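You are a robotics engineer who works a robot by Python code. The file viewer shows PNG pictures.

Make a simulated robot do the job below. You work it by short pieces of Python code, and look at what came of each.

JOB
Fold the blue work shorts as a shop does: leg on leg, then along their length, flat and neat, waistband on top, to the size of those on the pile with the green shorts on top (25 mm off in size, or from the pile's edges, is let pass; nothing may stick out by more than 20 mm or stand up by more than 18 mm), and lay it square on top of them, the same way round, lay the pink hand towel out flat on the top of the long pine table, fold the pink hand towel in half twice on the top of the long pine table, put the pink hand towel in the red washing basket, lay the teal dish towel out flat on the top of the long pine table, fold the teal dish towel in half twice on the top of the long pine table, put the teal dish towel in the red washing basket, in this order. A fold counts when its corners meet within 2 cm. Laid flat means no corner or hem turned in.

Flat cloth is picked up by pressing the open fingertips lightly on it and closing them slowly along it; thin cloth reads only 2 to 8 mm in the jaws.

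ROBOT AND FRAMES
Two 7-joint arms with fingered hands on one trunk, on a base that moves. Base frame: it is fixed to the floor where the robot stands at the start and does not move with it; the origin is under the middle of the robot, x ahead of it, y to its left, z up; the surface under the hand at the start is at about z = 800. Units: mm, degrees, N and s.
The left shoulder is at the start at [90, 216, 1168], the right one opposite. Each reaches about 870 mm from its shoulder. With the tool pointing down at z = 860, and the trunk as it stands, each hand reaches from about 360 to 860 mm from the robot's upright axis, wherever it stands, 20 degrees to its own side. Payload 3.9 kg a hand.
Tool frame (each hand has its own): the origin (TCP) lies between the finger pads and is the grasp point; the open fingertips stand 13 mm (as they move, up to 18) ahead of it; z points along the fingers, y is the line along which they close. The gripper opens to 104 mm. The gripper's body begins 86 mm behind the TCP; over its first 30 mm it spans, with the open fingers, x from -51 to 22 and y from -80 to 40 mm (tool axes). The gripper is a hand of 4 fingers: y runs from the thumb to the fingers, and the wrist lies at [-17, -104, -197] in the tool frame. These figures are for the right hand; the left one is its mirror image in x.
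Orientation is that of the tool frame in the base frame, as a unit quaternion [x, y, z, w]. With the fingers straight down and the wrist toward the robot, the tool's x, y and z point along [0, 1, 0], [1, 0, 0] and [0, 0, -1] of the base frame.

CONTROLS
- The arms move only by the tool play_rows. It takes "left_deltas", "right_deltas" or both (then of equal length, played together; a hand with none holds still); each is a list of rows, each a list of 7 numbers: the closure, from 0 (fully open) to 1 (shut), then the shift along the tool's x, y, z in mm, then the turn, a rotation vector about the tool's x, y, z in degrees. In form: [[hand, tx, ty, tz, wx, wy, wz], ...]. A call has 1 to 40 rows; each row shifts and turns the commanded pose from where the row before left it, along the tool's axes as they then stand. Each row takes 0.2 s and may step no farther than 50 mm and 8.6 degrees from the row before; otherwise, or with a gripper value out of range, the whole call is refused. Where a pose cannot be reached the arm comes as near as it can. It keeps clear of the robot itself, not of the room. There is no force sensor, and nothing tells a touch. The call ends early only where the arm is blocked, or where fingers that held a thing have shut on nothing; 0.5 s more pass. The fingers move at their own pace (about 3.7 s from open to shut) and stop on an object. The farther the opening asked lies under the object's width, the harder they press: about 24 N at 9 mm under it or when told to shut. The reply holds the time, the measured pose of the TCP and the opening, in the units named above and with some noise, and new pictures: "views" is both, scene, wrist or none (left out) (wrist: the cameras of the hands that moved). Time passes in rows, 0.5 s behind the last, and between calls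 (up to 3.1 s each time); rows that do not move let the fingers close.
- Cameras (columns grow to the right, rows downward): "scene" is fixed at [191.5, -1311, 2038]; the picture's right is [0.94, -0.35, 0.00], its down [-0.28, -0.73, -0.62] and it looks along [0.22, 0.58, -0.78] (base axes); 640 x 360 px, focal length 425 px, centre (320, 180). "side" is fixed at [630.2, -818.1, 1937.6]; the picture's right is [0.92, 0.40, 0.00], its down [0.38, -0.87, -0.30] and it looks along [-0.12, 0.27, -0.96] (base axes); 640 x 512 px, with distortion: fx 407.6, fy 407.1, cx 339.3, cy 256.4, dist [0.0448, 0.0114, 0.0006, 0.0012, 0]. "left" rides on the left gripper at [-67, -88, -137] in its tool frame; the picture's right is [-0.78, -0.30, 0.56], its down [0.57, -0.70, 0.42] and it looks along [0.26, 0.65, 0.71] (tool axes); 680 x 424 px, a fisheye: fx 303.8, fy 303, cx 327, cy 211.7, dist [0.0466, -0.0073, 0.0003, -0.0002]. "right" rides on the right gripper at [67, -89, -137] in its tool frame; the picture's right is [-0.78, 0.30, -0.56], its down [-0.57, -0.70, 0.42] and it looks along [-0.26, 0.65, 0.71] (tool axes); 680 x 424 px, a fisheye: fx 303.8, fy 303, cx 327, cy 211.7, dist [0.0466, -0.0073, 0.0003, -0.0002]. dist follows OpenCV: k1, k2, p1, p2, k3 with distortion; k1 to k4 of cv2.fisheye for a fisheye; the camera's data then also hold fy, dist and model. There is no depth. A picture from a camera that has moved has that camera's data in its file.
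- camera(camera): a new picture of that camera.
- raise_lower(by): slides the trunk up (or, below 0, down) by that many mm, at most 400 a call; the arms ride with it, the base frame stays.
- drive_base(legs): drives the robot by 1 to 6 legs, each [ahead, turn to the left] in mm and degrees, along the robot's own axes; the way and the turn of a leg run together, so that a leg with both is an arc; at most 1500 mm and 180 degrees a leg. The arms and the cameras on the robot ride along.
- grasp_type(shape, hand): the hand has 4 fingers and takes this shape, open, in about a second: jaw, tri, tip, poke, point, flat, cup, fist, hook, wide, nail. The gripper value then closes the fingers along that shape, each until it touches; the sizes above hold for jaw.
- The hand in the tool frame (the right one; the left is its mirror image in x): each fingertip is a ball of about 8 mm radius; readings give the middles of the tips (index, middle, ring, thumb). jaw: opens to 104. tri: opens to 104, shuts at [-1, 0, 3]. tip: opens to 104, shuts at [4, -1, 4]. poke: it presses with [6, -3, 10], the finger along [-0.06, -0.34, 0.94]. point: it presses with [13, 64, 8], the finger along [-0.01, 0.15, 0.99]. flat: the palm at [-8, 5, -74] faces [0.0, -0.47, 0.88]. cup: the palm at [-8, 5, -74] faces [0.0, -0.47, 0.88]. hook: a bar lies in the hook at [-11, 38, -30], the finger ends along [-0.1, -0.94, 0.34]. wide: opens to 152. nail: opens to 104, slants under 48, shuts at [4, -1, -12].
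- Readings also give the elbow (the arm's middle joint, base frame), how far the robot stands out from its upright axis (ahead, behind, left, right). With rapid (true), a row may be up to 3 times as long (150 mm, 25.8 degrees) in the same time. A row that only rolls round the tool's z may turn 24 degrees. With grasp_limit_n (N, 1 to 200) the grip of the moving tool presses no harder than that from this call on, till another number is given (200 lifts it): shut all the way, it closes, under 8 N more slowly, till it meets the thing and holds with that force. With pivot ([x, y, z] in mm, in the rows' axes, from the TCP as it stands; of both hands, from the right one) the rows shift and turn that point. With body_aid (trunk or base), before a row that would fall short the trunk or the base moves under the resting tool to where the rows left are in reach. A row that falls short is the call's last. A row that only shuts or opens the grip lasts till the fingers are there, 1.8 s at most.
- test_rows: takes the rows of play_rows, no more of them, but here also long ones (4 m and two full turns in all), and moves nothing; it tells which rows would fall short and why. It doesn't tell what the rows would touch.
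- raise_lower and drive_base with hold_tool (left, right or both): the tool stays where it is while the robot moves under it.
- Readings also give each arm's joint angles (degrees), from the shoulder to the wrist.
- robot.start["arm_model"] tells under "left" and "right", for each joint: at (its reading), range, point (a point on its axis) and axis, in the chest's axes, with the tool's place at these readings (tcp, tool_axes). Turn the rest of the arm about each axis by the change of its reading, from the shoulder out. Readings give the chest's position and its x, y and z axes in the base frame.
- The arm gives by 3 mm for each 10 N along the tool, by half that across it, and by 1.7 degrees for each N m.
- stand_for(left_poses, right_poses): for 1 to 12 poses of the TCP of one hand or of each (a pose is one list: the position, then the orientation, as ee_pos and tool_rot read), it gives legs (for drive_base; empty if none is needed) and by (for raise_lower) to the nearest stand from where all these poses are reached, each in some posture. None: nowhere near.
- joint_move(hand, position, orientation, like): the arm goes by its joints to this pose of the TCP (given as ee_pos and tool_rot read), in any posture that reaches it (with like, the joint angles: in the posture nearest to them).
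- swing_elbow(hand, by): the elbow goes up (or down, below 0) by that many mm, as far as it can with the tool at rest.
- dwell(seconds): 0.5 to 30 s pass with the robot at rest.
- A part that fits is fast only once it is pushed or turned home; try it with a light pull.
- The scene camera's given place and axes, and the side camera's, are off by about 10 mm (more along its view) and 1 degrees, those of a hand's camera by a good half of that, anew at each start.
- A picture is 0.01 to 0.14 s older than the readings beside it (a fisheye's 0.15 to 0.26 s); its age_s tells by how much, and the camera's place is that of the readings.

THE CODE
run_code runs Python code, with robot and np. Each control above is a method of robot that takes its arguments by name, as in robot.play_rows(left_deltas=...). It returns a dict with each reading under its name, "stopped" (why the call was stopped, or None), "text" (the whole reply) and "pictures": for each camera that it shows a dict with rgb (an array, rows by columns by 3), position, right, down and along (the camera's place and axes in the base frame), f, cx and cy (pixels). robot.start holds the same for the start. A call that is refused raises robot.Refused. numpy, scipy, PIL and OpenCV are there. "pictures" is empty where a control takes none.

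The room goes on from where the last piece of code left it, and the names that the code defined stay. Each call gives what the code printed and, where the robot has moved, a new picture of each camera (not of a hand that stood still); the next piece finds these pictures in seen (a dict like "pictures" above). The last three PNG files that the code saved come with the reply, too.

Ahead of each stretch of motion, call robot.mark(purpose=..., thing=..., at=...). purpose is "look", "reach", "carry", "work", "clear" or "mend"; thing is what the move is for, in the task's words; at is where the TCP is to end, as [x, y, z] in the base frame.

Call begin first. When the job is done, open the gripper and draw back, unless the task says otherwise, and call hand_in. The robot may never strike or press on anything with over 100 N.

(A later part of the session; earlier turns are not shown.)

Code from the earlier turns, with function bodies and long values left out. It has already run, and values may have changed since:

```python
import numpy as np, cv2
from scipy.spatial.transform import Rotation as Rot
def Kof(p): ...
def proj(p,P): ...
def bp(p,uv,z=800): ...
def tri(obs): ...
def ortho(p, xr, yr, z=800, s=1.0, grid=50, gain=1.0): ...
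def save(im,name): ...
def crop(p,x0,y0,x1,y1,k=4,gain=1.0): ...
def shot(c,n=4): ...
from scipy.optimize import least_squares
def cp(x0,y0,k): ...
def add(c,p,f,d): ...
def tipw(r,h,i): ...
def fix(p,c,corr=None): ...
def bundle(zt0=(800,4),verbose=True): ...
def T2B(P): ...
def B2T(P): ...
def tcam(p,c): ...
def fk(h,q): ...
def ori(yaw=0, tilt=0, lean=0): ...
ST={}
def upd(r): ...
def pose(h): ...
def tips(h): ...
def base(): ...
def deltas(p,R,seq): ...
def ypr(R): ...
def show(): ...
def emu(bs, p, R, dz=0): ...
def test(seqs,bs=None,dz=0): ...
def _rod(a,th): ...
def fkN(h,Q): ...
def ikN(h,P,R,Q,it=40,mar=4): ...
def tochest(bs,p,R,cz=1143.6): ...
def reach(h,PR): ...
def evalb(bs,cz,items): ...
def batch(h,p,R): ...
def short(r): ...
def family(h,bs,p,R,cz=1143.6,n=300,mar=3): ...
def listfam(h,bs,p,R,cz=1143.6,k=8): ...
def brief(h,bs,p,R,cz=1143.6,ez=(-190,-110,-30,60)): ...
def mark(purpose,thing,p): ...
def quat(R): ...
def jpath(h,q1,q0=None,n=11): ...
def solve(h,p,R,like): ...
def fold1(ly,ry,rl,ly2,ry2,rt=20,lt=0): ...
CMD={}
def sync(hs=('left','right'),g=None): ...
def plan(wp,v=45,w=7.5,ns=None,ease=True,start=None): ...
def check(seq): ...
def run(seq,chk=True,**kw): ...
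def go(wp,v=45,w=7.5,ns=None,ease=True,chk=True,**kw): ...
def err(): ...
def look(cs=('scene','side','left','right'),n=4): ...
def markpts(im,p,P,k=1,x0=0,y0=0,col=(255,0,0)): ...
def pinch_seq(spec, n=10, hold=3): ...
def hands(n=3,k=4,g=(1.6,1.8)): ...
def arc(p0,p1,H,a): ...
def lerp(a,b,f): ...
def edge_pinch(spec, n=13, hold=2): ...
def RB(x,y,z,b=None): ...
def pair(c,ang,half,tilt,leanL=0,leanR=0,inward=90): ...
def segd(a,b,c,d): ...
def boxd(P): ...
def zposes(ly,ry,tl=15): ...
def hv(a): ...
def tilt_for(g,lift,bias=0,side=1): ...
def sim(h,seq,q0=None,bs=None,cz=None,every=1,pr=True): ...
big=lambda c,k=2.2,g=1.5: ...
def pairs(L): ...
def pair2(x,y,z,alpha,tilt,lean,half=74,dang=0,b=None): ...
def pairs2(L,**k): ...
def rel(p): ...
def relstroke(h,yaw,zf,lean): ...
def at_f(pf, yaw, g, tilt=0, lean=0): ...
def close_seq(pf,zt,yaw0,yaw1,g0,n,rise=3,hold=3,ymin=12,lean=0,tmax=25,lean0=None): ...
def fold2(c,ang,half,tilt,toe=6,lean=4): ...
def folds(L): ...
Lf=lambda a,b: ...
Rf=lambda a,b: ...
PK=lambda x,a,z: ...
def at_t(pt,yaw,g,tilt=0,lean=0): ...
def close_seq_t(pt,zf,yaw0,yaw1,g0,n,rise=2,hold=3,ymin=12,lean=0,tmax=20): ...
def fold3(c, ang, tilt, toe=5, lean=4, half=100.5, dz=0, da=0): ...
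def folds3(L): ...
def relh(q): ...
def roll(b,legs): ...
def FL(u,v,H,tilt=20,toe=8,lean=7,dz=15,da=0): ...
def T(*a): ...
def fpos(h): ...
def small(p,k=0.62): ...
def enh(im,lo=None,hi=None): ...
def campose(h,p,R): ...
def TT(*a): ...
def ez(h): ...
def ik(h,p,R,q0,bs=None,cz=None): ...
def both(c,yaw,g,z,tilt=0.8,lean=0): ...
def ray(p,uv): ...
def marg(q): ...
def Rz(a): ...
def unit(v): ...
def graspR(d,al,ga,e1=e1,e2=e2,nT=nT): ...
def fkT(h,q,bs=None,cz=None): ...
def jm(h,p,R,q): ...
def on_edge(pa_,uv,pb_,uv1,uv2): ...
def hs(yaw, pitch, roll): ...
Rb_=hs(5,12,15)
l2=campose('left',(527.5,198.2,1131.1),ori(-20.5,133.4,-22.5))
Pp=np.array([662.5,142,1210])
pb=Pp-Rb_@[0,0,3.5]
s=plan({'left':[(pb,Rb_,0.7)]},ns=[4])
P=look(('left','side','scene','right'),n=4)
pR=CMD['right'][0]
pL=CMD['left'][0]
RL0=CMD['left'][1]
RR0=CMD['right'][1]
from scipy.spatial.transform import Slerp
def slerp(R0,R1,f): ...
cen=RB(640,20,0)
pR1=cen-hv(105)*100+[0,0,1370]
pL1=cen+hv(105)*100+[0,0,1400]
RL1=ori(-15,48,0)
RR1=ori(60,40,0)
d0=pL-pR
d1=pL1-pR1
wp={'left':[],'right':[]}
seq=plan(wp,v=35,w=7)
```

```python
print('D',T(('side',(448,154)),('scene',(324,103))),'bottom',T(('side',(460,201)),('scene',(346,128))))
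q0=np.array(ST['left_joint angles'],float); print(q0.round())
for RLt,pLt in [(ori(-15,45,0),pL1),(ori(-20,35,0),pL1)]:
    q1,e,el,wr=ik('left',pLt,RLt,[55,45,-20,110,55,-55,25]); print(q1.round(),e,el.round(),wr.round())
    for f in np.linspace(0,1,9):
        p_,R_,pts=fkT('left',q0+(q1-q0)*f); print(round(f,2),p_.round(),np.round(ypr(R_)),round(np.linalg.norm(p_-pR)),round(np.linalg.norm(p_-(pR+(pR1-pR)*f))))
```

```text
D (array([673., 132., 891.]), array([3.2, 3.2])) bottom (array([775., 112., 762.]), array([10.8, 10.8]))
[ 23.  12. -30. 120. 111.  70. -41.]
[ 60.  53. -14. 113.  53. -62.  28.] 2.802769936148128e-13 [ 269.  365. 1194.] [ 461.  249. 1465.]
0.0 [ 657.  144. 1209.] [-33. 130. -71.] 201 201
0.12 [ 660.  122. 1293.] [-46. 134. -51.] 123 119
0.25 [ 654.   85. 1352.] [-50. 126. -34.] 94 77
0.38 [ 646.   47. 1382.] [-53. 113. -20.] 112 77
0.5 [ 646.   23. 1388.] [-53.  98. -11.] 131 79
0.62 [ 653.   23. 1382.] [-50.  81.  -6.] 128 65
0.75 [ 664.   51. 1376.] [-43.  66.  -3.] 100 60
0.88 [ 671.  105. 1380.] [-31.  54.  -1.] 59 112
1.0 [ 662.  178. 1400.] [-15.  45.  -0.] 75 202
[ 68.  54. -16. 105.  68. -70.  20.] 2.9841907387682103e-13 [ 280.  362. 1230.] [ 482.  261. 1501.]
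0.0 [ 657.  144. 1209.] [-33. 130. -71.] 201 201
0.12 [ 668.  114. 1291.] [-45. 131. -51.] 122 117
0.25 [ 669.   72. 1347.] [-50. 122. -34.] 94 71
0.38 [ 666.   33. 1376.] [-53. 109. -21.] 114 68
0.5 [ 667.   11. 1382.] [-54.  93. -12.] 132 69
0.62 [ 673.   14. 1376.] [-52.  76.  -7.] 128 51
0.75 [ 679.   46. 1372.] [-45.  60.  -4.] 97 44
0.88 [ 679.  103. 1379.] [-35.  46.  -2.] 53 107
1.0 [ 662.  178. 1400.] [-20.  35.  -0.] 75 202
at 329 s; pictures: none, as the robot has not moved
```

```python
def wristpath(h,q0,q1,pos,fs):
    out=[]; qq=q0[:4].copy()
    for f,pp in zip(fs,pos):
        qi=q0+(q1-q0)*f
        def res(x): return np.r_[fkT(h,np.r_[x,qi[4:]])[0]-pp,0.05*(x-qi[:4])]
        qq=least_squares(res,qq).x; qf=np.r_[qq,qi[4:]]; out.append((pp,fkT(h,qf)[1],qf))
    return out
RL1=ori(-15,45,0); q1=ik('left',pL1,RL1,[55,45,-20,110,55,-55,25])[0]
n=20; fs=[(1-np.cos(np.pi*i/n))/2*0.5+0.5*i/n for i in range(1,n+1)]
PR=[pR+(pR1-pR)*f for f in fs]
PL=[a+unit(unit(d0)*(1-f)+unit(d1)*f+np.array([-0.25,0,0])*np.sin(np.pi*f))*(201-12*np.sin(np.pi*f)) for a,f in zip(PR,fs)]
W=wristpath('left',q0,q1,PL,fs)
seq={'left':[(w[0],w[1],1) for w in W],'right':[(a,slerp(RR0,RR1,f),1) for a,f in zip(PR,fs)]}
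seq['left'][-1]=(pL1,RL1,1)
prev=RL0
for w in W:
    print(w[0].round(),np.round(ypr(w[1])),w[2].round().astype(int).tolist(),round(np.degrees(Rot.from_matrix(prev.T@w[1]).magnitude()),1)); prev=w[1]
sim('left',seq['left'],every=2)
print(robot.test_rows(left_deltas=deltas(*CMD['left'][:2],seq['left']))['text'])
```

```text
[ 654.  143. 1211.] [-35. 130. -68.] [21, 13, -30, 121, 109, 66, -39] 3.7
[ 647.  145. 1215.] [-37. 130. -64.] [19, 16, -30, 122, 107, 62, -37] 4.5
[ 639.  147. 1219.] [-39. 129. -59.] [17, 18, -29, 124, 105, 57, -34] 5.3
[ 631.  150. 1226.] [-39. 126. -54.] [15, 21, -27, 125, 102, 51, -31] 6.0
[ 623.  153. 1234.] [-40. 123. -48.] [13, 24, -25, 127, 100, 44, -27] 6.6
[ 614.  156. 1243.] [-40. 119. -43.] [11, 27, -22, 128, 96, 37, -24] 7.1
[ 607.  160. 1255.] [-41. 115. -37.] [10, 29, -19, 129, 93, 29, -20] 7.4
[ 602.  164. 1267.] [-40. 109. -31.] [10, 32, -14, 130, 89, 21, -15] 7.6
[ 598.  168. 1280.] [-40. 103. -26.] [10, 34, -10, 130, 86, 12, -11] 7.8
[ 597.  172. 1294.] [-39.  97. -21.] [12, 37, -6, 130, 82, 4, -6] 8.0
[ 599.  175. 1308.] [-38.  90. -16.] [15, 40, -3, 129, 78, -4, -2] 8.4
[ 602.  179. 1322.] [-36.  82. -12.] [18, 43, -1, 128, 75, -13, 2] 8.8
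[ 608.  182. 1336.] [-33.  74.  -7.] [23, 48, 0, 127, 71, -21, 7] 9.1
[ 616.  183. 1349.] [-30.  67.  -2.] [29, 53, -1, 125, 68, -29, 11] 9.1
[ 625.  184. 1361.] [-27.  60.   1.] [36, 56, -3, 124, 65, -36, 14] 8.0
[ 634.  184. 1371.] [-24.  55.   3.] [43, 58, -7, 121, 62, -43, 18] 6.0
[ 642.  183. 1381.] [-22.  52.   3.] [48, 57, -9, 119, 59, -49, 21] 4.5
[ 650.  181. 1389.] [-19.  49.   2.] [53, 56, -11, 117, 57, -54, 24] 3.8
[ 657.  179. 1395.] [-17.  47.   1.] [57, 54, -13, 115, 55, -58, 26] 3.3
[ 663.  176. 1400.] [-15.  45.  -0.] [60, 52, -14, 113, 53, -62, 28] 2.9
0 [ 654.  143. 1211.] e 0.0 [22, 15, -31, 121, 110, 67, -39] el [206. 213. 976.] wr [ 479.   40. 1117.] box 298.0
2 [ 639.  147. 1219.] e 0.0 [19, 22, -31, 124, 107, 61, -33] el [185. 247. 980.] wr [ 466.   72. 1100.] box 294.0
4 [ 623.  153. 1234.] e 0.0 [17, 32, -30, 127, 104, 52, -25] el [161. 291. 997.] wr [ 454.  119. 1091.] box 294.0
6 [ 607.  160. 1255.] e 0.0 [16, 44, -26, 129, 100, 43, -17] el [ 138.  337. 1030.] wr [ 445.  178. 1103.] box 304.0
8 [ 598.  168. 1280.] e 0.0 [17, 57, -21, 130, 98, 33, -10] el [ 121.  378. 1079.] wr [ 439.  237. 1140.] box 329.0
10 [ 599.  175. 1308.] e 0.0 [20, 69, -15, 130, 99, 21, -5] el [ 110.  407. 1139.] wr [ 435.  286. 1204.] box 355.0
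12 [ 608.  182. 1336.] e 0.0 [31, 86, -15, 127, 116, 9, -12] el [ 103.  422. 1230.] wr [ 432.  309. 1287.] box 370.0
14 [ 625.  184. 1361.] e 0.0 [110, 100, -88, 121, 155, 2, -39] el [  98.  397. 1361.] wr [ 434.  300. 1368.] box 366.0
16 [ 642.  183. 1381.] e 0.0 [161, 83, -141, 115, 160, 4, -31] el [ 102.  340. 1457.] wr [ 444.  277. 1421.] box 366.0
18 [ 657.  179. 1395.] e 29.1 [166, 77, -143, 108, 160, -5, -23] el [ 105.  314. 1483.] wr [ 451.  268. 1472.] box 381.0
19 [ 662.  178. 1400.] e 33.0 [166, 74, -143, 106, 160, -7, -19] el [ 110.  305. 1491.] wr [ 457.  265. 1484.] box 388.0
left hand would fall short: row 19, 20 (row 19: joint 3, 5 at its end (1 is at the shoulder); short by 7.0 mm and 3.0 degrees; another posture of the arm reaches the last pose; with body_aid the robot looks for a place from which the rows are in reach)
left fingertips at the last pose, as now bent (base frame): [[687.0, -65.0, 1404.0], [697.0, -49.0, 1404.0], [704.0, -31.0, 1402.0], [681.0, -52.0, 1395.0]]
at 329 s; pictures: scene, side
```

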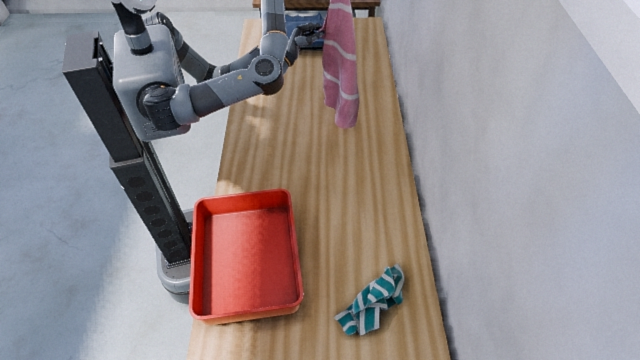

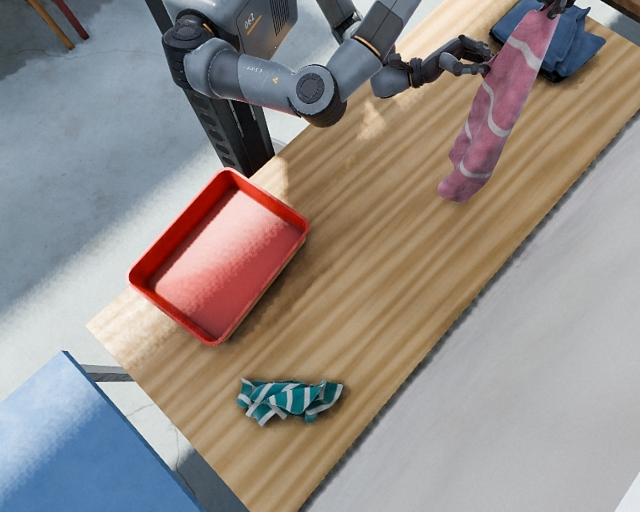

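```python
Rmid=W[6][1]
for pm in [(600,90,1270),(610,110,1280),(590,100,1290)]:
    pm=np.array(pm,float)
    s=plan({'left':[(pm,Rmid,1)]}); qm=sim('left',s['left'],pr=False)[-1][0]; print(pm,qm.round(),round(np.linalg.norm(pm-pR1)))
    for pt,Rt in [(pL1+[0,-8,-10],ori(-18,50,0)),(np.array([625,155,1370.]),ori(-25,58,0))]:
        qt=ik('left',pt,Rt,[45,52,-14,118,58,-45,20])[0]
        ps_=[fkT('left',qm+(qt-qm)*f) for f in np.linspace(0,1,7)]
        print('  ',qt.round(),[int(np.linalg.norm(a[0]-pR1)) for a in ps_],ps_[3][0].round(),'cam-cam',[int(np.linalg.norm(campose('left',a[0],a[1])['position']-campose('right',pR1,RR1)['position'])) for a in ps_])
```

```text
[ 600.   90. 1270.] [ 21.  37. -32. 133. 104.  46. -31.] 185
   [ 54.  54. -14. 116.  52. -53.  28.] [184, 145, 124, 109, 103, 129, 193] [ 619.   26. 1335.] cam-cam [298, 289, 282, 276, 272, 275, 288]
   [ 41.  53.  -7. 125.  54. -43.  24.] [184, 156, 144, 137, 135, 150, 192] [ 594.   44. 1342.] cam-cam [298, 294, 293, 294, 297, 302, 312]
[ 610.  110. 1280.] [ 21.  38. -29. 131. 107.  44. -30.] 186
   [ 54.  54. -14. 116.  52. -53.  28.] [186, 145, 122, 109, 106, 132, 193] [ 622.   38. 1344.] cam-cam [298, 289, 283, 278, 275, 277, 288]
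   [ 41.  53.  -7. 125.  54. -43.  24.] [186, 157, 144, 138, 137, 152, 192] [ 598.   56. 1349.] cam-cam [298, 295, 295, 297, 299, 304, 312]
[ 590.  100. 1290.] [ 20.  39. -28. 136. 110.  44. -34.] 187
   [ 54.  54. -14. 116.  52. -53.  28.] [187, 152, 132, 116, 108, 130, 193] [ 608.   28. 1347.] cam-cam [294, 286, 281, 277, 274, 277, 288]
   [ 41.  53.  -7. 125.  54. -43.  24.] [187, 164, 153, 145, 140, 152, 192] [ 584.   47. 1353.] cam-cam [294, 292, 294, 296, 299, 304, 312]
at 329 s; pictures: none, as the robot has not moved
```

```python
pm=np.array([610,110,1280.])
wp={'left':[(np.array([630,128,1232.]),W[3][1],1),(pm,Rmid,1)],'right':[((pR+pR1)/2,slerp(RR0,RR1,0.5),1),(pR1,RR1,1)]}
seq=plan(wp,v=35,w=7); print([round(np.linalg.norm(a[0]-b[0])) for a,b in zip(seq['left'],seq['right'])])
mark('work','pink hand towel',pL1)
r=run(seq); show()
pt,Rt=np.array([625,155,1370.]),ori(-25,58,0)
qm=np.array(ST['left_joint angles'],float); qt=ik('left',pt,Rt,[45,52,-14,118,58,-45,20])[0]
dd=[int(np.linalg.norm(fkT('left',qm+(qt-qm)*f)[0]-pR1)) for f in np.linspace(0,1,7)]; print(dd)
if min(dd)>115 and max(dd)<200:
    r=jm('left',pt,Rt,qt); show()
    r=run(plan({'left':[(pL1,RL1,1)]},v=25)); show()
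P=look(n=4)
save(np.vstack([big('left',1.7,1.4),big('right',1.7,1.3)]),'b.png')
```

```text
[200, 197, 194, 192, 190, 188, 187, 186, 186, 186]
t 331.9 stopped None base [  75.1 -104.    15. ] chest z 1229.9
left [ 610.1  110.2 1279.7] ypr [-40.6 114.8 -37. ] gap 3.2 q [21.0, 39.0, -29.0, 132.0, 106.0, 44.0, -30.0] elb [ 170.  317. 1022.]
   tips [[-7.9, 9.0, 3.9], [10.5, 9.2, 2.9], [30.3, 4.5, 1.0], [0.0, -5.7, 0.9]]
right [ 714.1  -14.7 1371. ] ypr [59.9 39.9  0.2] gap 8.7 q [62.0, 50.0, -16.0, 107.0, 71.0, -60.0, 13.0] elb [ 487. -399. 1198.]
   tips [[7.7, 11.4, 3.3], [-10.9, 12.2, 3.3], [-30.1, 5.9, -0.2], [2.1, -6.1, 1.4]]
[189, 160, 146, 139, 138, 153, 192]
Traceback (most recent call last):
  File "code207", line 10, in <module>
    r=jm('left',pt,Rt,qt); show()
  File "code191", line 5, in jm
    r=robot.joint_move(hand=h,position=[float(a) for a in T2B(p)],orientation=quat(R),like=[float(a) for a in q]); upd(r); CMD[h]=(np.array(p,float),R,CMD[h][2]); return r
Refused: it found no way there; nothing moved
at 333 s; pictures: scene, right, left, side
```

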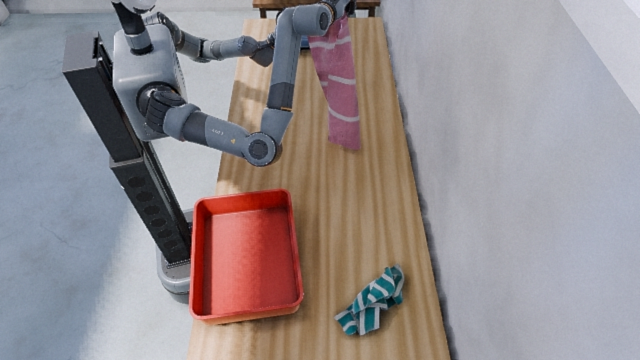

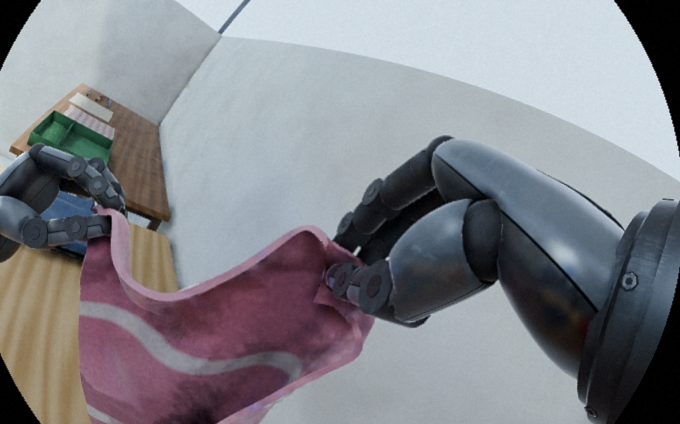

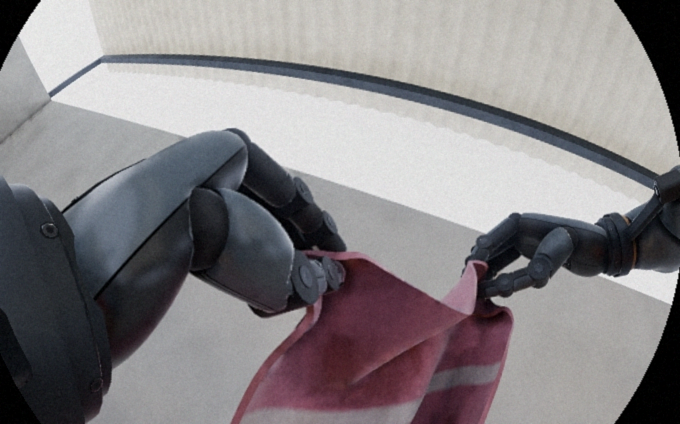

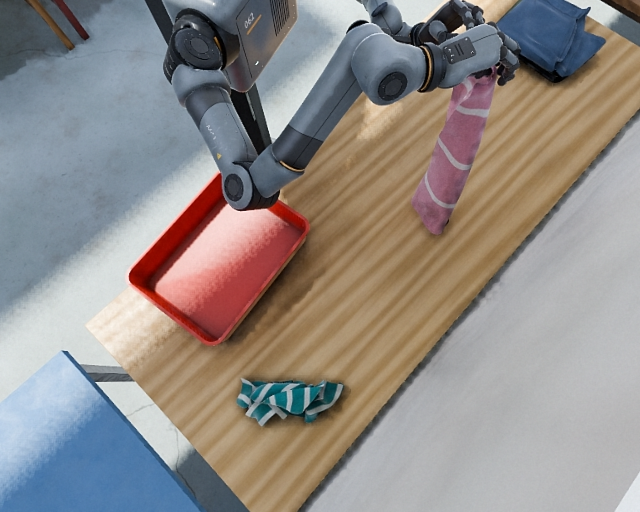

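```python
qm=np.array(ST['left_joint angles'],float)
cands=[]
for pt,q567 in [((600,150,1330),(85,-20,-10)),((595,145,1320),(95,-15,-20)),((600,140,1300),(100,-12,-25)),((610,155,1350),(75,-28,0))]:
    pt=np.array(pt,float); qi=np.r_[qm[:4]+[5,8,8,0],q567]
    w=wristpath('left',qi,qi,[pt],[0])[0]; qt=w[2]
    ps_=[fkT('left',qm+(qt-qm)*f) for f in np.linspace(0,1,7)]
    print(pt,qt.round(),np.round(ypr(w[1])),[int(np.linalg.norm(a[0]-pR1)) for a in ps_],ps_[3][0].round()); cands.append(w)
w=cands[0]
try:
    r=jm('left',w[0],w[1],w[2]); show()
except robot.Refused as ex: print('refused',ex)
```

```text
[ 600.  150. 1330.] [ 24.  51.  -1. 128.  85. -20. -10.] [-37.  73.   1.] [189, 177, 172, 172, 176, 187, 205] [ 601.  108. 1330.]
[ 595.  145. 1320.] [ 21.  51.  -1. 129.  95. -15. -20.] [-38.  78.   0.] [189, 181, 177, 178, 182, 191, 206] [ 603.  115. 1320.]
[ 600.  140. 1300.] [ 20.  51.  -3. 129. 100. -12. -25.] [-38.  78.  -1.] [189, 182, 179, 180, 184, 192, 205] [ 608.  116. 1307.]
[ 610.  155. 1350.] [ 30.  51.  -2. 126.  75. -28.   0.] [-34.  68.   3.] [189, 171, 162, 160, 163, 176, 200] [ 601.   94. 1343.]
t 338.5 stopped None base [  75.1 -104.    15. ] chest z 1228.4
left [ 600.   151.  1329.8] ypr [-36.6  73.4   1.5] gap 2.6 q [26.0, 70.0, -7.0, 129.0, 102.0, -4.0, -15.0] elb [ 127.  410. 1158.]
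   tips [[-6.7, 9.2, 3.5], [11.4, 6.8, 2.9], [30.3, 4.5, 1.0], [0.0, -5.7, 0.9]]
right [ 714.2  -14.7 1370.9] ypr [59.9 39.9  0.2] gap 8.7 q [62.0, 50.0, -16.0, 107.0, 71.0, -61.0, 13.0] elb [ 487. -399. 1198.]
   tips [[7.7, 11.4, 3.3], [-10.9, 12.2, 3.3], [-30.1, 5.9, -0.2], [2.1, -6.1, 1.4]]
at 339 s; pictures: scene, left, side
```

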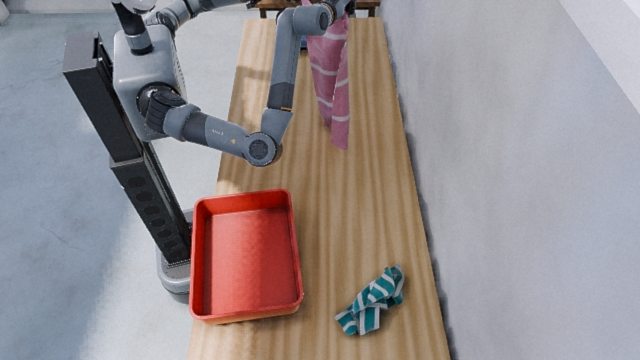

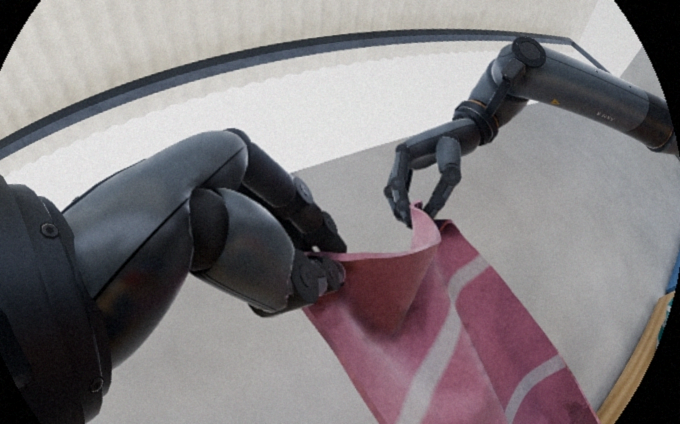

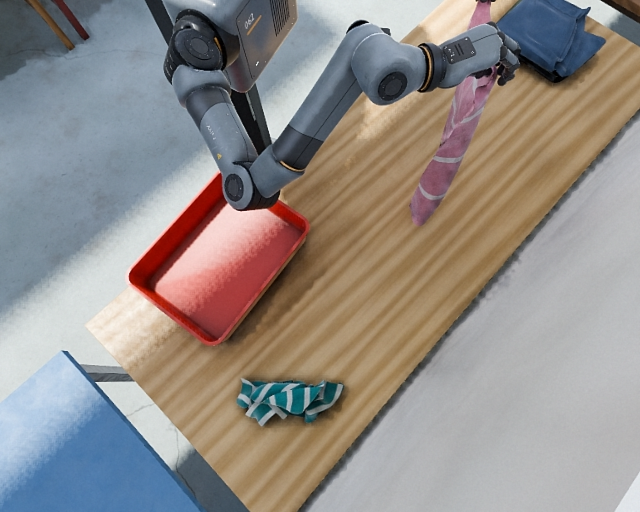

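```python
pL1=pR1+hv(105)*220+[0,0,30]
seq=plan({'left':[(np.array([620,175,1360.]),ori(-29,58,1),1),(pL1,RL1,1)]},v=25,w=6)
o=sim('left',seq['left']); print(check(seq),[round(np.linalg.norm(a[0]-pR1)) for a in seq['left']])
if o[-1][0][5]<-40 and o[-1][1]<1:
    r=run(seq); show(); err()
    P=look(n=4)
    save(np.vstack([big('left',1.7,1.4),big('right',1.7,1.3)]),'b.png')
```

```text
0 [ 601.  153. 1333.] e 0.0 [30, 80, -13, 128, 104, 2, -11] el [ 117.  420. 1204.] wr [ 434.  296. 1295.] box 362.0
1 [ 605.  159. 1339.] e 0.0 [40, 90, -23, 128, 113, 6, -12] el [ 106.  421. 1261.] wr [ 432.  297. 1314.] box 361.0
2 [ 611.  166. 1348.] e 0.0 [60, 97, -40, 127, 128, 4, -18] el [ 101.  414. 1308.] wr [ 431.  298. 1340.] box 361.0
3 [ 618.  173. 1357.] e 0.0 [100, 100, -79, 124, 142, 2, -27] el [  98.  401. 1352.] wr [ 433.  298. 1367.] box 363.0
4 [ 625.  179. 1367.] e 0.0 [142, 96, -121, 120, 152, 2, -31] el [  96.  380. 1399.] wr [ 435.  293. 1391.] box 364.0
5 [ 634.  185. 1377.] e 0.0 [159, 88, -139, 116, 159, 2, -31] el [  97.  353. 1441.] wr [ 439.  286. 1414.] box 366.0
6 [ 645.  191. 1388.] e 26.2 [166, 83, -143, 111, 160, -5, -26] el [  93.  334. 1463.] wr [ 439.  285. 1457.] box 378.0
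7 [ 653.  195. 1396.] e 31.5 [166, 79, -143, 107, 160, -8, -24] el [ 100.  323. 1474.] wr [ 447.  285. 1475.] box 389.0
8 [ 657.  197. 1400.] e 34.5 [166, 78, -143, 106, 160, -10, -22] el [ 103.  318. 1480.] wr [ 451.  285. 1484.] box 395.0
None [206, 208, 210, 212, 214, 216, 219, 221, 222]
at 340 s; pictures: scene, side
```

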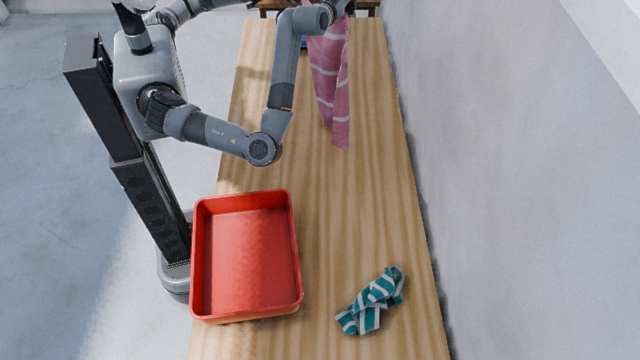

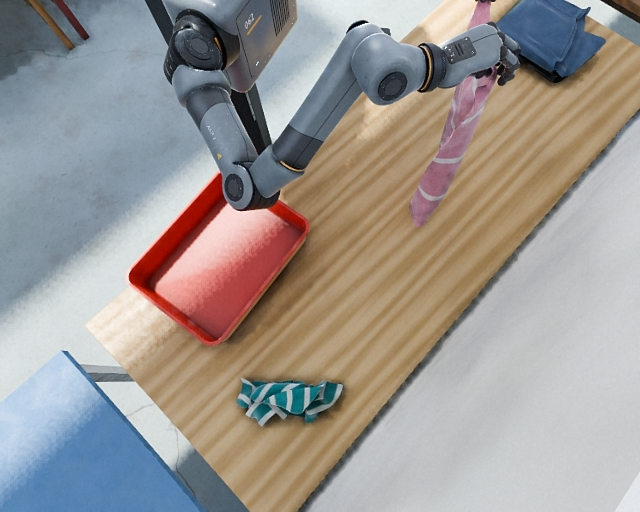

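```python
qm=np.array(ST['left_joint angles'],float)
qt=ik('left',pL1,RL1,[55,56,-12,113,58,-58,25])[0]
dd=[int(np.linalg.norm(fkT('left',qm+(qt-qm)*f)[0]-pR1)) for f in np.linspace(0,1,7)]; print(qt.round(),dd)
if min(dd)>150 and max(dd)<226:
    try:
        r=jm('left',pL1,RL1,qt); show()
    except robot.Refused as ex: print('refused',ex)
    P=look(n=4)
    save(np.vstack([big('left',1.7,1.4),big('right',1.7,1.3)]),'b.png')
```

```text
[ 58.  56. -13. 113.  57. -60.  27.] [208, 198, 193, 192, 196, 206, 222]
t 343.1 stopped None base [  75.1 -104.    15. ] chest z 1229.7
left [ 657.3  196.4 1399.9] ypr [-15.2  45.   -0.1] gap 0.9 q [78.0, 86.0, -48.0, 116.0, 68.0, -33.0, 43.0] elb [ 166.  405. 1317.]
   tips [[-7.2, 7.7, 3.6], [11.4, 6.8, 2.9], [30.1, 3.4, 1.6], [-0.2, -5.7, 1.9]]
right [ 714.2  -14.6 1371. ] ypr [59.9 39.9  0.2] gap 8.7 q [62.0, 51.0, -16.0, 107.0, 72.0, -60.0, 14.0] elb [ 486. -402. 1200.]
   tips [[7.7, 11.4, 3.3], [-10.9, 12.2, 3.3], [-30.1, 5.9, -0.2], [2.1, -6.1, 1.4]]
at 346 s; pictures: scene, left, side, b.png
```

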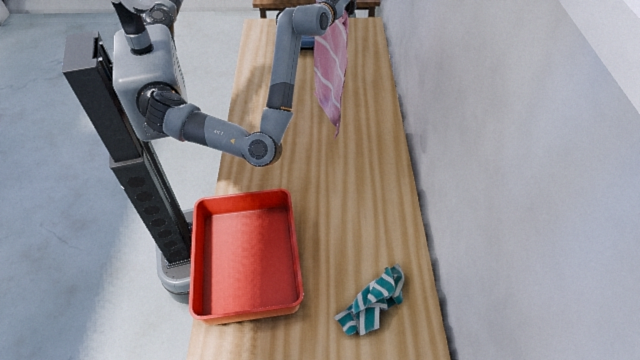

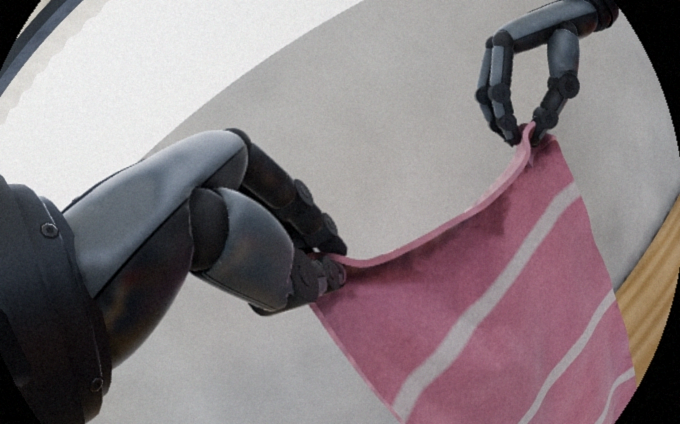

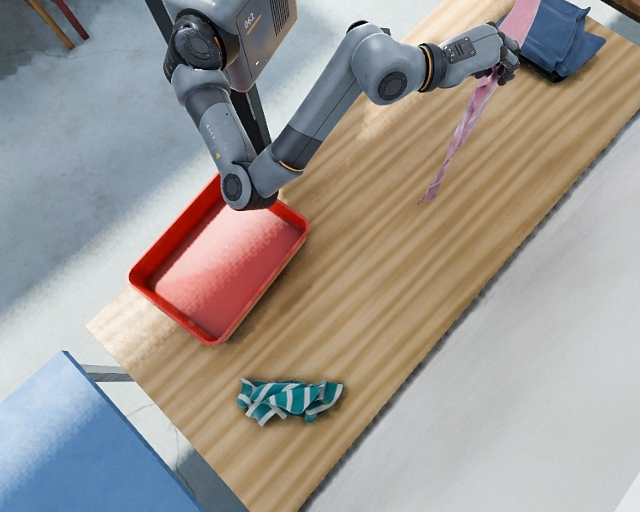

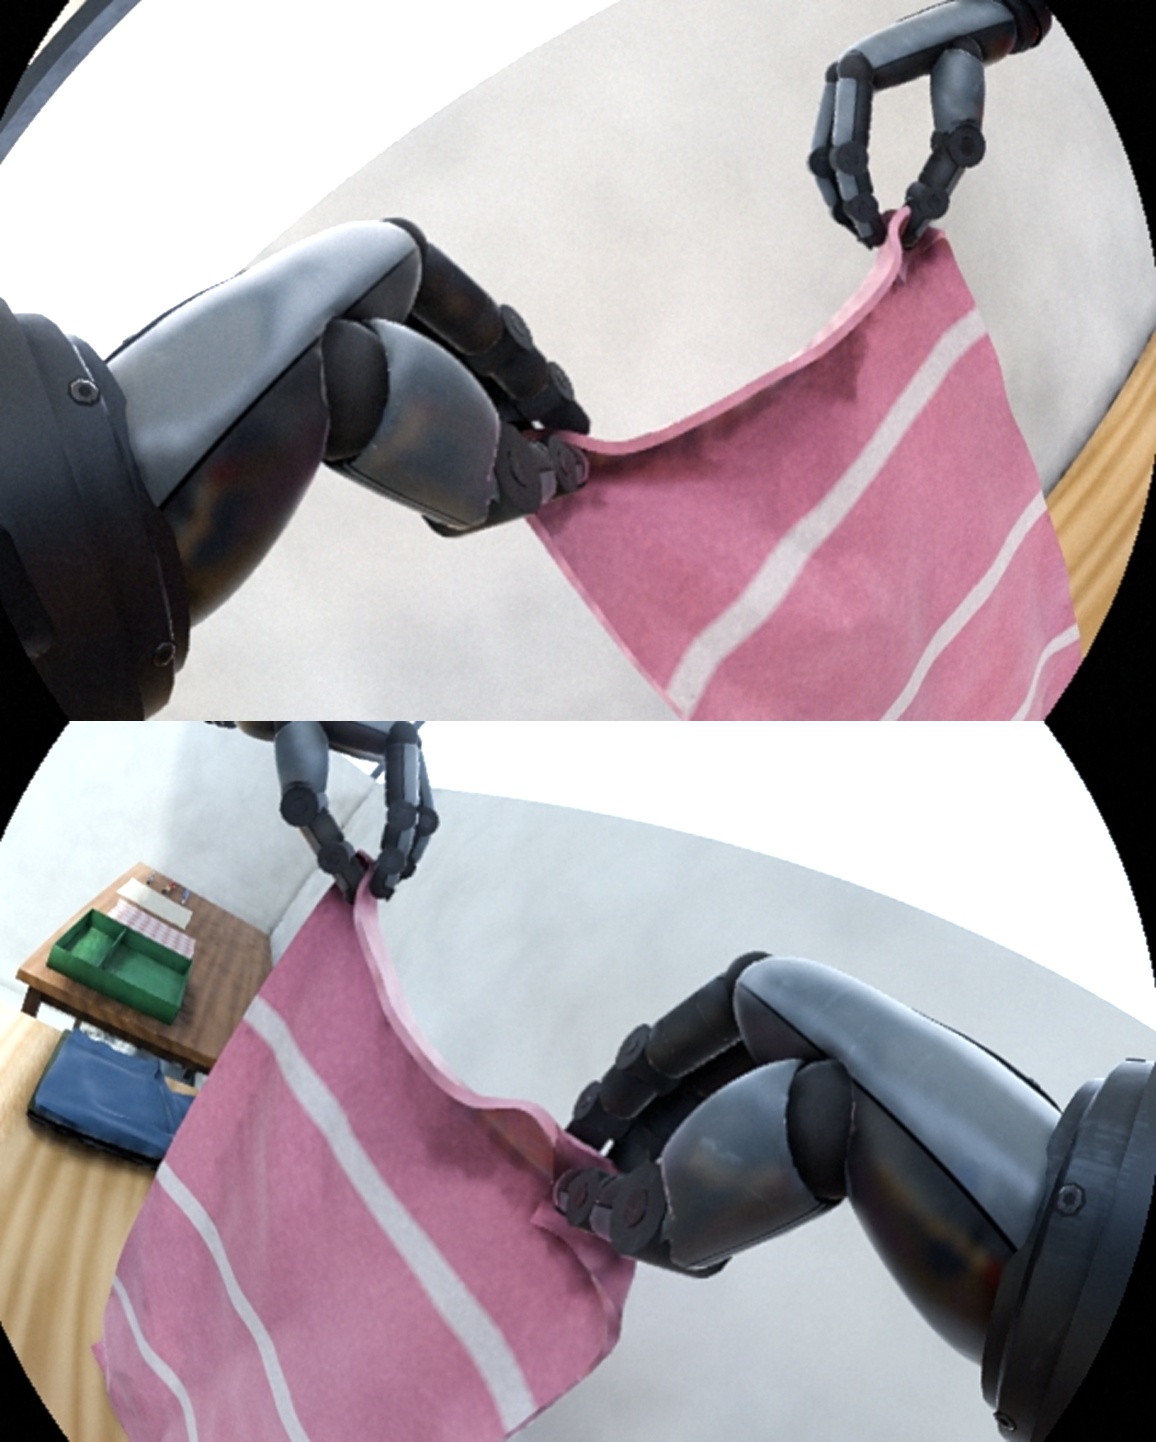

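```python
print('D',T(('side',(419,204)),('scene',(337,136))))
save(np.hstack([crop(P['right'],170,50,270,150,7,1.6),crop(P['left'],270,215,370,315,7,1.8)]),'a.png')
save(np.hstack([crop(P['side'],400,60,520,220,4.5,1.2),crop(P['scene'],295,0,375,144,5,1.2)]),'b.png')
err()
for uv in [(55,367),(152,169),(94,270),(68,331)]:
    o=P['right']['position']; d=ray(P['right'],uv)[0]; n=hv(15); t=(np.array([688,90,0])-o)@n/(d@n); print(uv,(o+d*t).round())
```

```text
D (array([715., -47., 884.]), array([0.5, 0.5]))
left cmd [ 657.1  196.9 1400. ] g 1.00 err [ 0.2 -0.5 -0.1] rot [ 0.  -0.2  0.1] gap 0.9 
    tipsT [[663.1, 187.3, 1402.8], [666.9, 205.6, 1402.6], [668.5, 224.5, 1401.1], [654.6, 196.9, 1394.5]] 
    tool [[-7.2, 7.7, 3.6], [11.4, 6.8, 2.9], [30.1, 3.4, 1.6], [-0.2, -5.7, 1.9]]
right cmd [ 714.   -15.6 1370. ] g 1.00 err [0.2 1.  1. ] rot [0.1 0.  0.2] gap 8.7 
    tipsT [[713.1, -1.4, 1375.8], [729.4, -10.2, 1376.3], [742.5, -25.9, 1374.9], [710.5, -16.8, 1366.0]] 
    tool [[7.7, 11.4, 3.3], [-10.9, 12.2, 3.3], [-30.1, 5.9, -0.2], [2.1, -6.1, 1.4]]
(55, 367) [634. 292. 771.]
(152, 169) [ 650.  231. 1288.]
(94, 270) [ 643.  256. 1099.]
(68, 331) [639. 274. 925.]
at 346 s; pictures: a.png, b.png
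```

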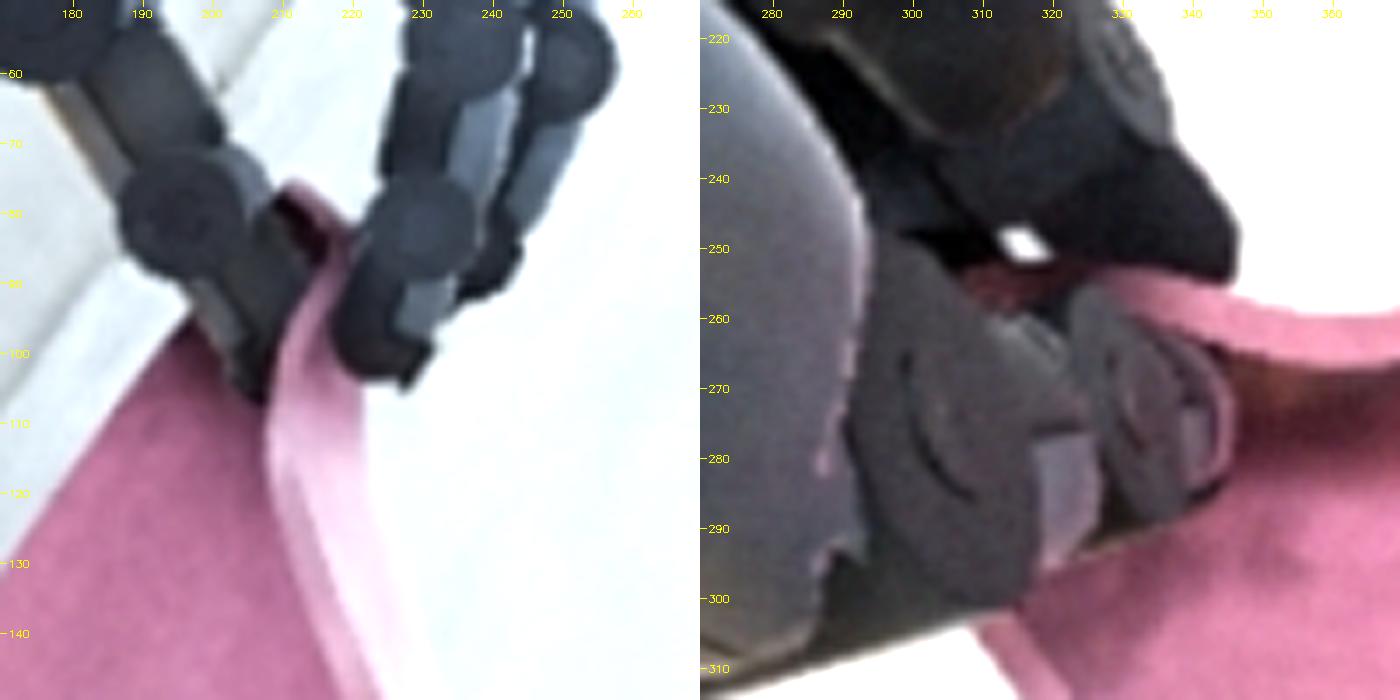

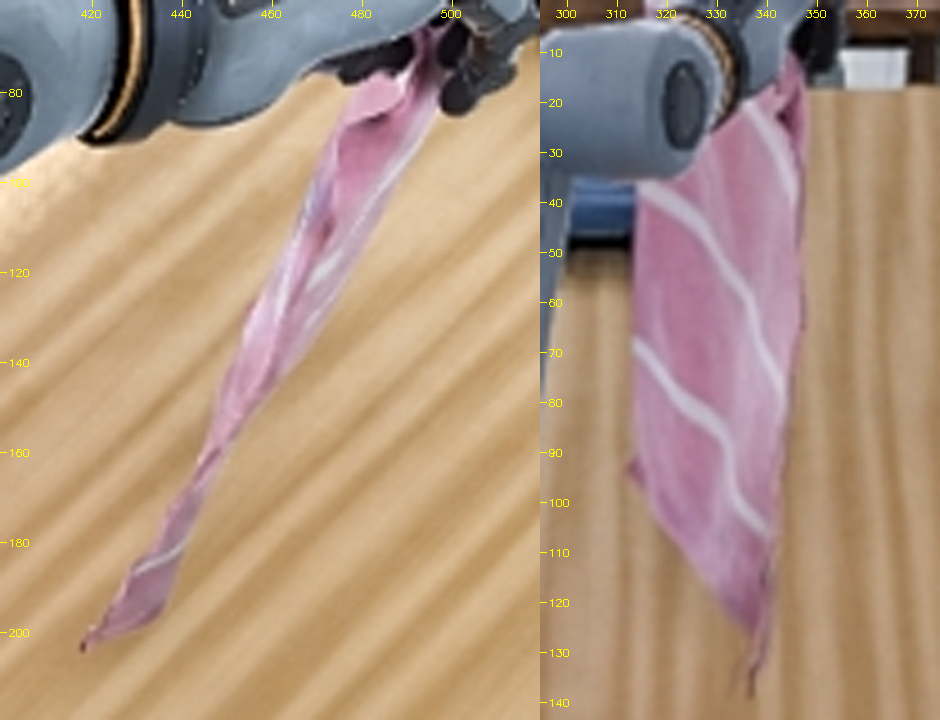

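```python
print('C',T(('scene',(312.8,93)),('right',(55,367))))
roll(base(),[[90,-15]])
def duo(u,v,z,tl,tr,yl=-30,yr=45,dz=30,du=0,half=110,h=0,ll=0,lr=0):
    c=np.array([u,v,z],float); off=np.array([0,0,dz])-hv(h)*du
    return (c+hv(h+90)*half+off,ori(h+yl,tl,ll),1),(c-hv(h+90)*half,ori(h+yr,tr,lr),1)
def duos(L): return {'left':[a[0] for a in L],'right':[a[1] for a in L]}
vc=-35
b1=(164,-92,0); b2=(-46,-92,0)
ph0=[duo(880,-48,1345,45,42,-28,42),duo(950,vc,1312,45,45,-25,38)]
ph1=[duo(900,vc,1291,43,42,-26,40),duo(820,vc,1260,40,38,-28,43),duo(740,vc,1200,36,33,-30,45),duo(660,vc,1125,32,28,-32,48),duo(580,vc,1048,28,24,-33,48,dz=27,du=12)]
ph3=[duo(500,vc,965,22,20,-35,48,dz=22,du=20),duo(425,vc,885,16,14,-36,46,dz=14,du=26),duo(385,vc,835,12,10,-36,45,dz=5,du=30),duo(372,vc,820,10,8,-36,45,dz=0,du=30)]
for h in ('left','right'):
    o=sim(h,duos(ph0+ph1)[h],bs=b1); o=sim(h,duos(ph1[-1:]+ph3)[h],bs=b2,q0=o[-1][0])
```

```text
C (array([626., 237., 858.]), array([0.1, 0.1]))
[164.1 -92.3   0. ] column u 116
0 [ 880.   62. 1375.] e 0.0 [79, 75, -53, 101, 64, -31, 37] el [ 428.  352. 1300.] wr [ 700.  177. 1440.] box 442.0
1 [ 950.   75. 1342.] e 0.0 [80, 65, -57, 87, 62, -27, 32] el [ 466.  322. 1285.] wr [ 764.  180. 1407.] box 497.0
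2 [ 900.   75. 1321.] e 0.0 [74, 74, -54, 100, 58, -28, 40] el [ 432.  353. 1280.] wr [ 718.  182. 1393.] box 453.0
3 [ 820.   75. 1290.] e 0.0 [65, 87, -50, 118, 55, -28, 48] el [ 371.  389. 1288.] wr [ 646.  187. 1373.] box 385.0
4 [ 740.   75. 1230.] e 0.0 [51, 102, -46, 134, 44, -20, 62] el [ 299.  406. 1309.] wr [ 575.  190. 1328.] box 322.0
5 [ 660.   75. 1155.] e 0.0 [45, 118, -57, 140, -19, -6, 121] el [ 240.  396. 1351.] wr [ 505.  191. 1266.] box 264.0
6 [ 568.   75. 1075.] e 47.4 [134, 143, -143, 140, -87, 34, 168] el [ 153.  392. 1217.] wr [ 449.  220. 1237.] box 243.0
0 [ 568.   75. 1075.] e 0.0 [81, 89, -95, 107, -63, 3, 161] el [ 161.  386. 1304.] wr [ 422.  190. 1199.] box 373.0
1 [480.  75. 987.] e 0.0 [93, 92, -123, 119, -61, -9, 154] el [ 147.  388. 1320.] wr [ 350.  187. 1130.] box 307.0
2 [399.  75. 899.] e 0.0 [90, 87, -138, 124, -58, -22, 144] el [ 164.  384. 1307.] wr [ 284.  180. 1059.] box 248.0
3 [355.  75. 840.] e 0.0 [84, 79, -142, 123, -56, -30, 140] el [ 192.  374. 1283.] wr [ 249.  173. 1011.] box 221.0
4 [342.  75. 820.] e 0.0 [82, 76, -143, 122, -54, -32, 139] el [ 203.  368. 1273.] wr [241. 169. 995.] box 216.0
0 [ 880. -158. 1345.] e 0.0 [66, 44, -22, 94, 66, -52, 8] el [ 503. -451. 1197.] wr [ 736. -310. 1421.] box 459.0
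1 [ 950. -145. 1312.] e 0.0 [68, 37, -27, 80, 60, -42, 5] el [ 520. -414. 1192.] wr [ 793. -289. 1377.] box 505.0
2 [ 900. -145. 1291.] e 0.0 [61, 41, -26, 93, 59, -47, 10] el [ 501. -443. 1170.] wr [ 751. -292. 1367.] box 464.0
3 [ 820. -145. 1260.] e 0.0 [51, 47, -23, 112, 59, -52, 16] el [ 467. -482. 1144.] wr [ 683. -296. 1351.] box 397.0
4 [ 740. -145. 1200.] e 0.0 [38, 52, -21, 129, 56, -55, 21] el [ 419. -515. 1115.] wr [ 614. -295. 1308.] box 329.0
5 [ 660. -145. 1125.] e 0.0 [17, 3, -9, 140, 34, -91, -9] el [ 350. -321.  962.] wr [ 549. -293. 1249.] box 266.0
6 [ 580. -145. 1048.] e 124.2 [2, -19, -13, 140, 0, -111, -44] el [ 273. -214.  960.] wr [ 515. -296. 1196.] box 234.0
0 [ 580. -145. 1048.] e 0.0 [31, -17, 9, 107, 22, -88, -37] el [ 185. -217. 1003.] wr [ 475. -287. 1185.] box 397.0
1 [ 500. -145.  965.] e 0.0 [9, -19, -3, 119, 20, -86, -40] el [  92. -218.  964.] wr [ 402. -279. 1114.] box 324.0
2 [ 425. -145.  885.] e 0.0 [-12, -19, -15, 124, 13, -79, -43] el [   1. -214.  958.] wr [ 334. -264. 1050.] box 254.0
3 [ 385. -145.  835.] e 0.0 [-22, -18, -20, 124, 9, -73, -45] el [ -43. -213.  966.] wr [ 300. -254. 1010.] box 224.0
4 [ 372. -145.  820.] e 0.0 [-24, -18, -21, 123, 8, -72, -45] el [ -54. -213.  968.] wr [ 291. -249. 1000.] box 217.0
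at 346 s; pictures: none, as the robot has not moved
```

```python
b2=(-96,-92,0)
ph0=[duo(880,-48,1345,45,42,-28,42,dz=38),duo(950,vc,1312,42,45,-25,38,dz=42)]
ph1=[duo(900,vc,1291,38,42,-26,40,dz=42),duo(820,vc,1260,33,38,-28,43,dz=38),duo(740,vc,1200,27,33,-30,45,dz=34,du=5)]
ph3=[duo(660,vc,1125,24,28,-32,46,dz=30,du=10),duo(580,vc,1045,20,24,-33,48,dz=27,du=15),duo(500,vc,965,17,20,-35,48,dz=22,du=20),duo(425,vc,885,14,14,-36,46,dz=14,du=26),duo(385,vc,835,12,10,-36,45,dz=5,du=30),duo(372,vc,820,10,8,-36,45,dz=0,du=30)]
for h in ('left','right'):
    o=sim(h,duos(ph0+ph1)[h],bs=b1); o=sim(h,duos(ph1[-1:]+ph3)[h],bs=b2,q0=o[-1][0])
```

```text
0 [ 880.   62. 1383.] e 0.0 [80, 75, -53, 101, 66, -32, 36] el [ 430.  351. 1303.] wr [ 700.  177. 1448.] box 444.0
1 [ 950.   75. 1354.] e 0.0 [84, 64, -57, 84, 69, -32, 27] el [ 470.  314. 1298.] wr [ 768.  179. 1430.] box 504.0
2 [ 900.   75. 1333.] e 0.0 [80, 72, -56, 97, 69, -35, 32] el [ 439.  344. 1298.] wr [ 725.  179. 1423.] box 462.0
3 [ 820.   75. 1298.] e 0.0 [75, 86, -53, 115, 71, -37, 37] el [ 383.  380. 1305.] wr [ 656.  181. 1406.] box 397.0
4 [ 735.   75. 1234.] e 0.0 [67, 100, -52, 134, 71, -33, 43] el [ 313.  401. 1320.] wr [ 586.  181. 1362.] box 328.0
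0 [ 735.   75. 1234.] e 0.0 [84, 50, -58, 61, 89, -41, -2] el [ 251.  258. 1278.] wr [ 586.  181. 1362.] box 571.0
1 [ 650.   75. 1155.] e 0.0 [72, 67, -61, 93, 78, -34, 16] el [ 195.  336. 1254.] wr [ 510.  182. 1292.] box 499.0
2 [ 565.   75. 1072.] e 0.0 [60, 77, -64, 112, 61, -29, 32] el [ 144.  376. 1240.] wr [ 435.  179. 1221.] box 427.0
3 [480.  75. 987.] e 0.0 [44, 83, -63, 124, 39, -24, 45] el [  97.  398. 1219.] wr [ 361.  179. 1144.] box 358.0
4 [399.  75. 899.] e 0.0 [23, 81, -60, 128, 14, -23, 56] el [  54.  408. 1179.] wr [ 288.  176. 1064.] box 292.0
5 [355.  75. 840.] e 0.0 [11, 76, -58, 125, 1, -23, 58] el [  26.  404. 1143.] wr [ 249.  173. 1010.] box 260.0
6 [342.  75. 820.] e 0.0 [10, 75, -60, 124, 0, -24, 58] el [  24.  402. 1135.] wr [241. 169. 995.] box 255.0
0 [ 880. -158. 1345.] e 0.0 [66, 44, -22, 94, 66, -52, 8] el [ 503. -451. 1197.] wr [ 736. -310. 1421.] box 459.0
1 [ 950. -145. 1312.] e 0.0 [68, 37, -27, 80, 60, -42, 5] el [ 520. -414. 1192.] wr [ 793. -289. 1377.] box 505.0
2 [ 900. -145. 1291.] e 0.0 [61, 41, -26, 93, 59, -47, 10] el [ 501. -443. 1170.] wr [ 751. -292. 1367.] box 464.0
3 [ 820. -145. 1260.] e 0.0 [51, 47, -23, 112, 59, -52, 16] el [ 467. -482. 1144.] wr [ 683. -296. 1351.] box 397.0
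4 [ 740. -145. 1200.] e 0.0 [38, 52, -21, 129, 56, -55, 21] el [ 419. -515. 1115.] wr [ 614. -295. 1308.] box 329.0
0 [ 740. -145. 1200.] e 0.0 [77, 29, -32, 49, 83, -46, -26] el [ 279. -362. 1222.] wr [ 614. -295. 1308.] box 585.0
1 [ 660. -145. 1125.] e 0.0 [59, 40, -36, 82, 72, -45, -7] el [ 239. -438. 1153.] wr [ 544. -289. 1249.] box 515.0
2 [ 580. -145. 1045.] e 0.0 [45, 46, -39, 101, 63, -43, 2] el [ 190. -481. 1110.] wr [ 475. -287. 1182.] box 447.0
3 [ 500. -145.  965.] e 0.0 [31, 49, -42, 114, 49, -41, 10] el [ 136. -506. 1075.] wr [ 402. -279. 1114.] box 373.0
4 [ 425. -145.  885.] e 0.0 [19, 48, -47, 120, 32, -43, 18] el [  84. -510. 1042.] wr [ 334. -264. 1050.] box 303.0
5 [ 385. -145.  835.] e 0.0 [13, 46, -50, 120, 24, -44, 20] el [  56. -504. 1024.] wr [ 300. -254. 1010.] box 272.0
6 [ 372. -145.  820.] e 0.0 [12, 45, -51, 120, 22, -45, 20] el [  50. -502. 1020.] wr [ 291. -249. 1000.] box 265.0
at 346 s; pictures: none, as the robot has not moved
```

```python
def drive(legs,**kw):
    old={h:(pose(h)[0].copy(),pose(h)[1].copy()) for h in CMD}; b0=base().copy()
    r=robot.drive_base(legs=legs,**kw); upd(r); b=base()
    hold=kw.get('hold_tool')
    for h in list(CMD):
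        p,R,g=CMD[h]
        if hold in (h,'both'):
            p=p+(pose(h)[0]-old[h][0]); R=pose(h)[1]@old[h][1].T@R
        else:
            Rr=Rz(b[2]-b0[2]); p=np.r_[b[:2],0]+Rr@(p-np.r_[b0[:2],0]); R=Rr@R
        CMD[h]=(p,R,g)
    if r['stopped']: print('STOPPED',r['stopped'])
    return r
mark('carry','pink hand towel',ph0[-1][0][0])
r=drive([[90,-15]]); show(); err()
seq=plan(duos(ph0),v=28); print([round(np.linalg.norm(a[0]-b[0])) for a,b in zip(seq['left'],seq['right'])])
r=run(seq); show()
P=look(n=4)
save(np.vstack([big('left',1.7,1.4),big('right',1.7,1.3)]),'b.png')
```

```text
t 347.4 stopped None base [168.3 -91.3  -0.1] chest z 1229.7
left [ 806.2   45.9 1399.9] ypr [-30.4  45.   -0. ] gap 0.9 q [78.0, 86.0, -48.0, 116.0, 68.0, -33.0, 43.0] elb [ 387.  375. 1317.]
   tips [[-7.2, 7.7, 3.6], [11.4, 6.8, 2.9], [30.1, 3.4, 1.6], [-0.2, -5.7, 1.9]]
right [ 806.1 -172.9 1371.5] ypr [44.6 40.   0.1] gap 8.7 q [62.0, 51.0, -16.0, 108.0, 71.0, -60.0, 14.0] elb [ 485. -487. 1200.]
   tips [[7.7, 11.4, 3.3], [-11.7, 12.5, 4.2], [-30.1, 5.9, -0.2], [2.1, -6.1, 1.4]]
left cmd [ 808.6   47.5 1400. ] g 1.00 err [-2.4 -1.7 -0.1] rot [-0.  -0.2  0.2] gap 0.9 
    tipsT [[809.5, 35.6, 1402.8], [817.9, 52.2, 1402.7], [824.5, 70.0, 1401.2], [803.8, 47.0, 1394.5]] 
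    tool [[-7.2, 7.7, 3.6], [11.4, 6.8, 2.9], [30.1, 3.4, 1.6], [-0.2, -5.7, 1.9]]
right cmd [ 808.2 -172.5 1370. ] g 1.00 err [-2.1 -0.5  1.5] rot [-0.  -0.1  0.2] gap 8.7 
    tipsT [[808.4, -159.8, 1376.3], [823.0, -172.7, 1376.3], [830.3, -191.3, 1375.4], [801.9, -174.1, 1366.5]] 
    tool [[7.7, 11.4, 3.3], [-11.7, 12.5, 4.2], [-30.1, 5.9, -0.2], [2.1, -6.1, 1.4]]
[222, 222, 223, 223, 224, 224, 224, 224]
t 350.8 stopped None base [168.2 -91.3  -0.2] chest z 1230.3
left [ 948.6   72.6 1352.8] ypr [-25.6  42.3  -0.1] gap 0.9 q [83.0, 66.0, -57.0, 86.0, 69.0, -31.0, 28.0] elb [ 470.  317. 1297.]
   tips [[-7.2, 7.7, 3.6], [11.4, 6.8, 2.9], [30.1, 3.4, 1.6], [-0.2, -5.7, 1.9]]
right [ 948.4 -147.  1312.8] ypr [37.9 44.8  0.2] gap 8.7 q [68.0, 37.0, -27.0, 81.0, 59.0, -43.0, 6.0] elb [ 522. -418. 1190.]
   tips [[7.7, 11.4, 3.3], [-11.7, 12.5, 4.2], [-30.1, 5.9, -0.2], [1.3, -4.7, 1.3]]
at 353 s; pictures: scene, right, left, side, b.png
```

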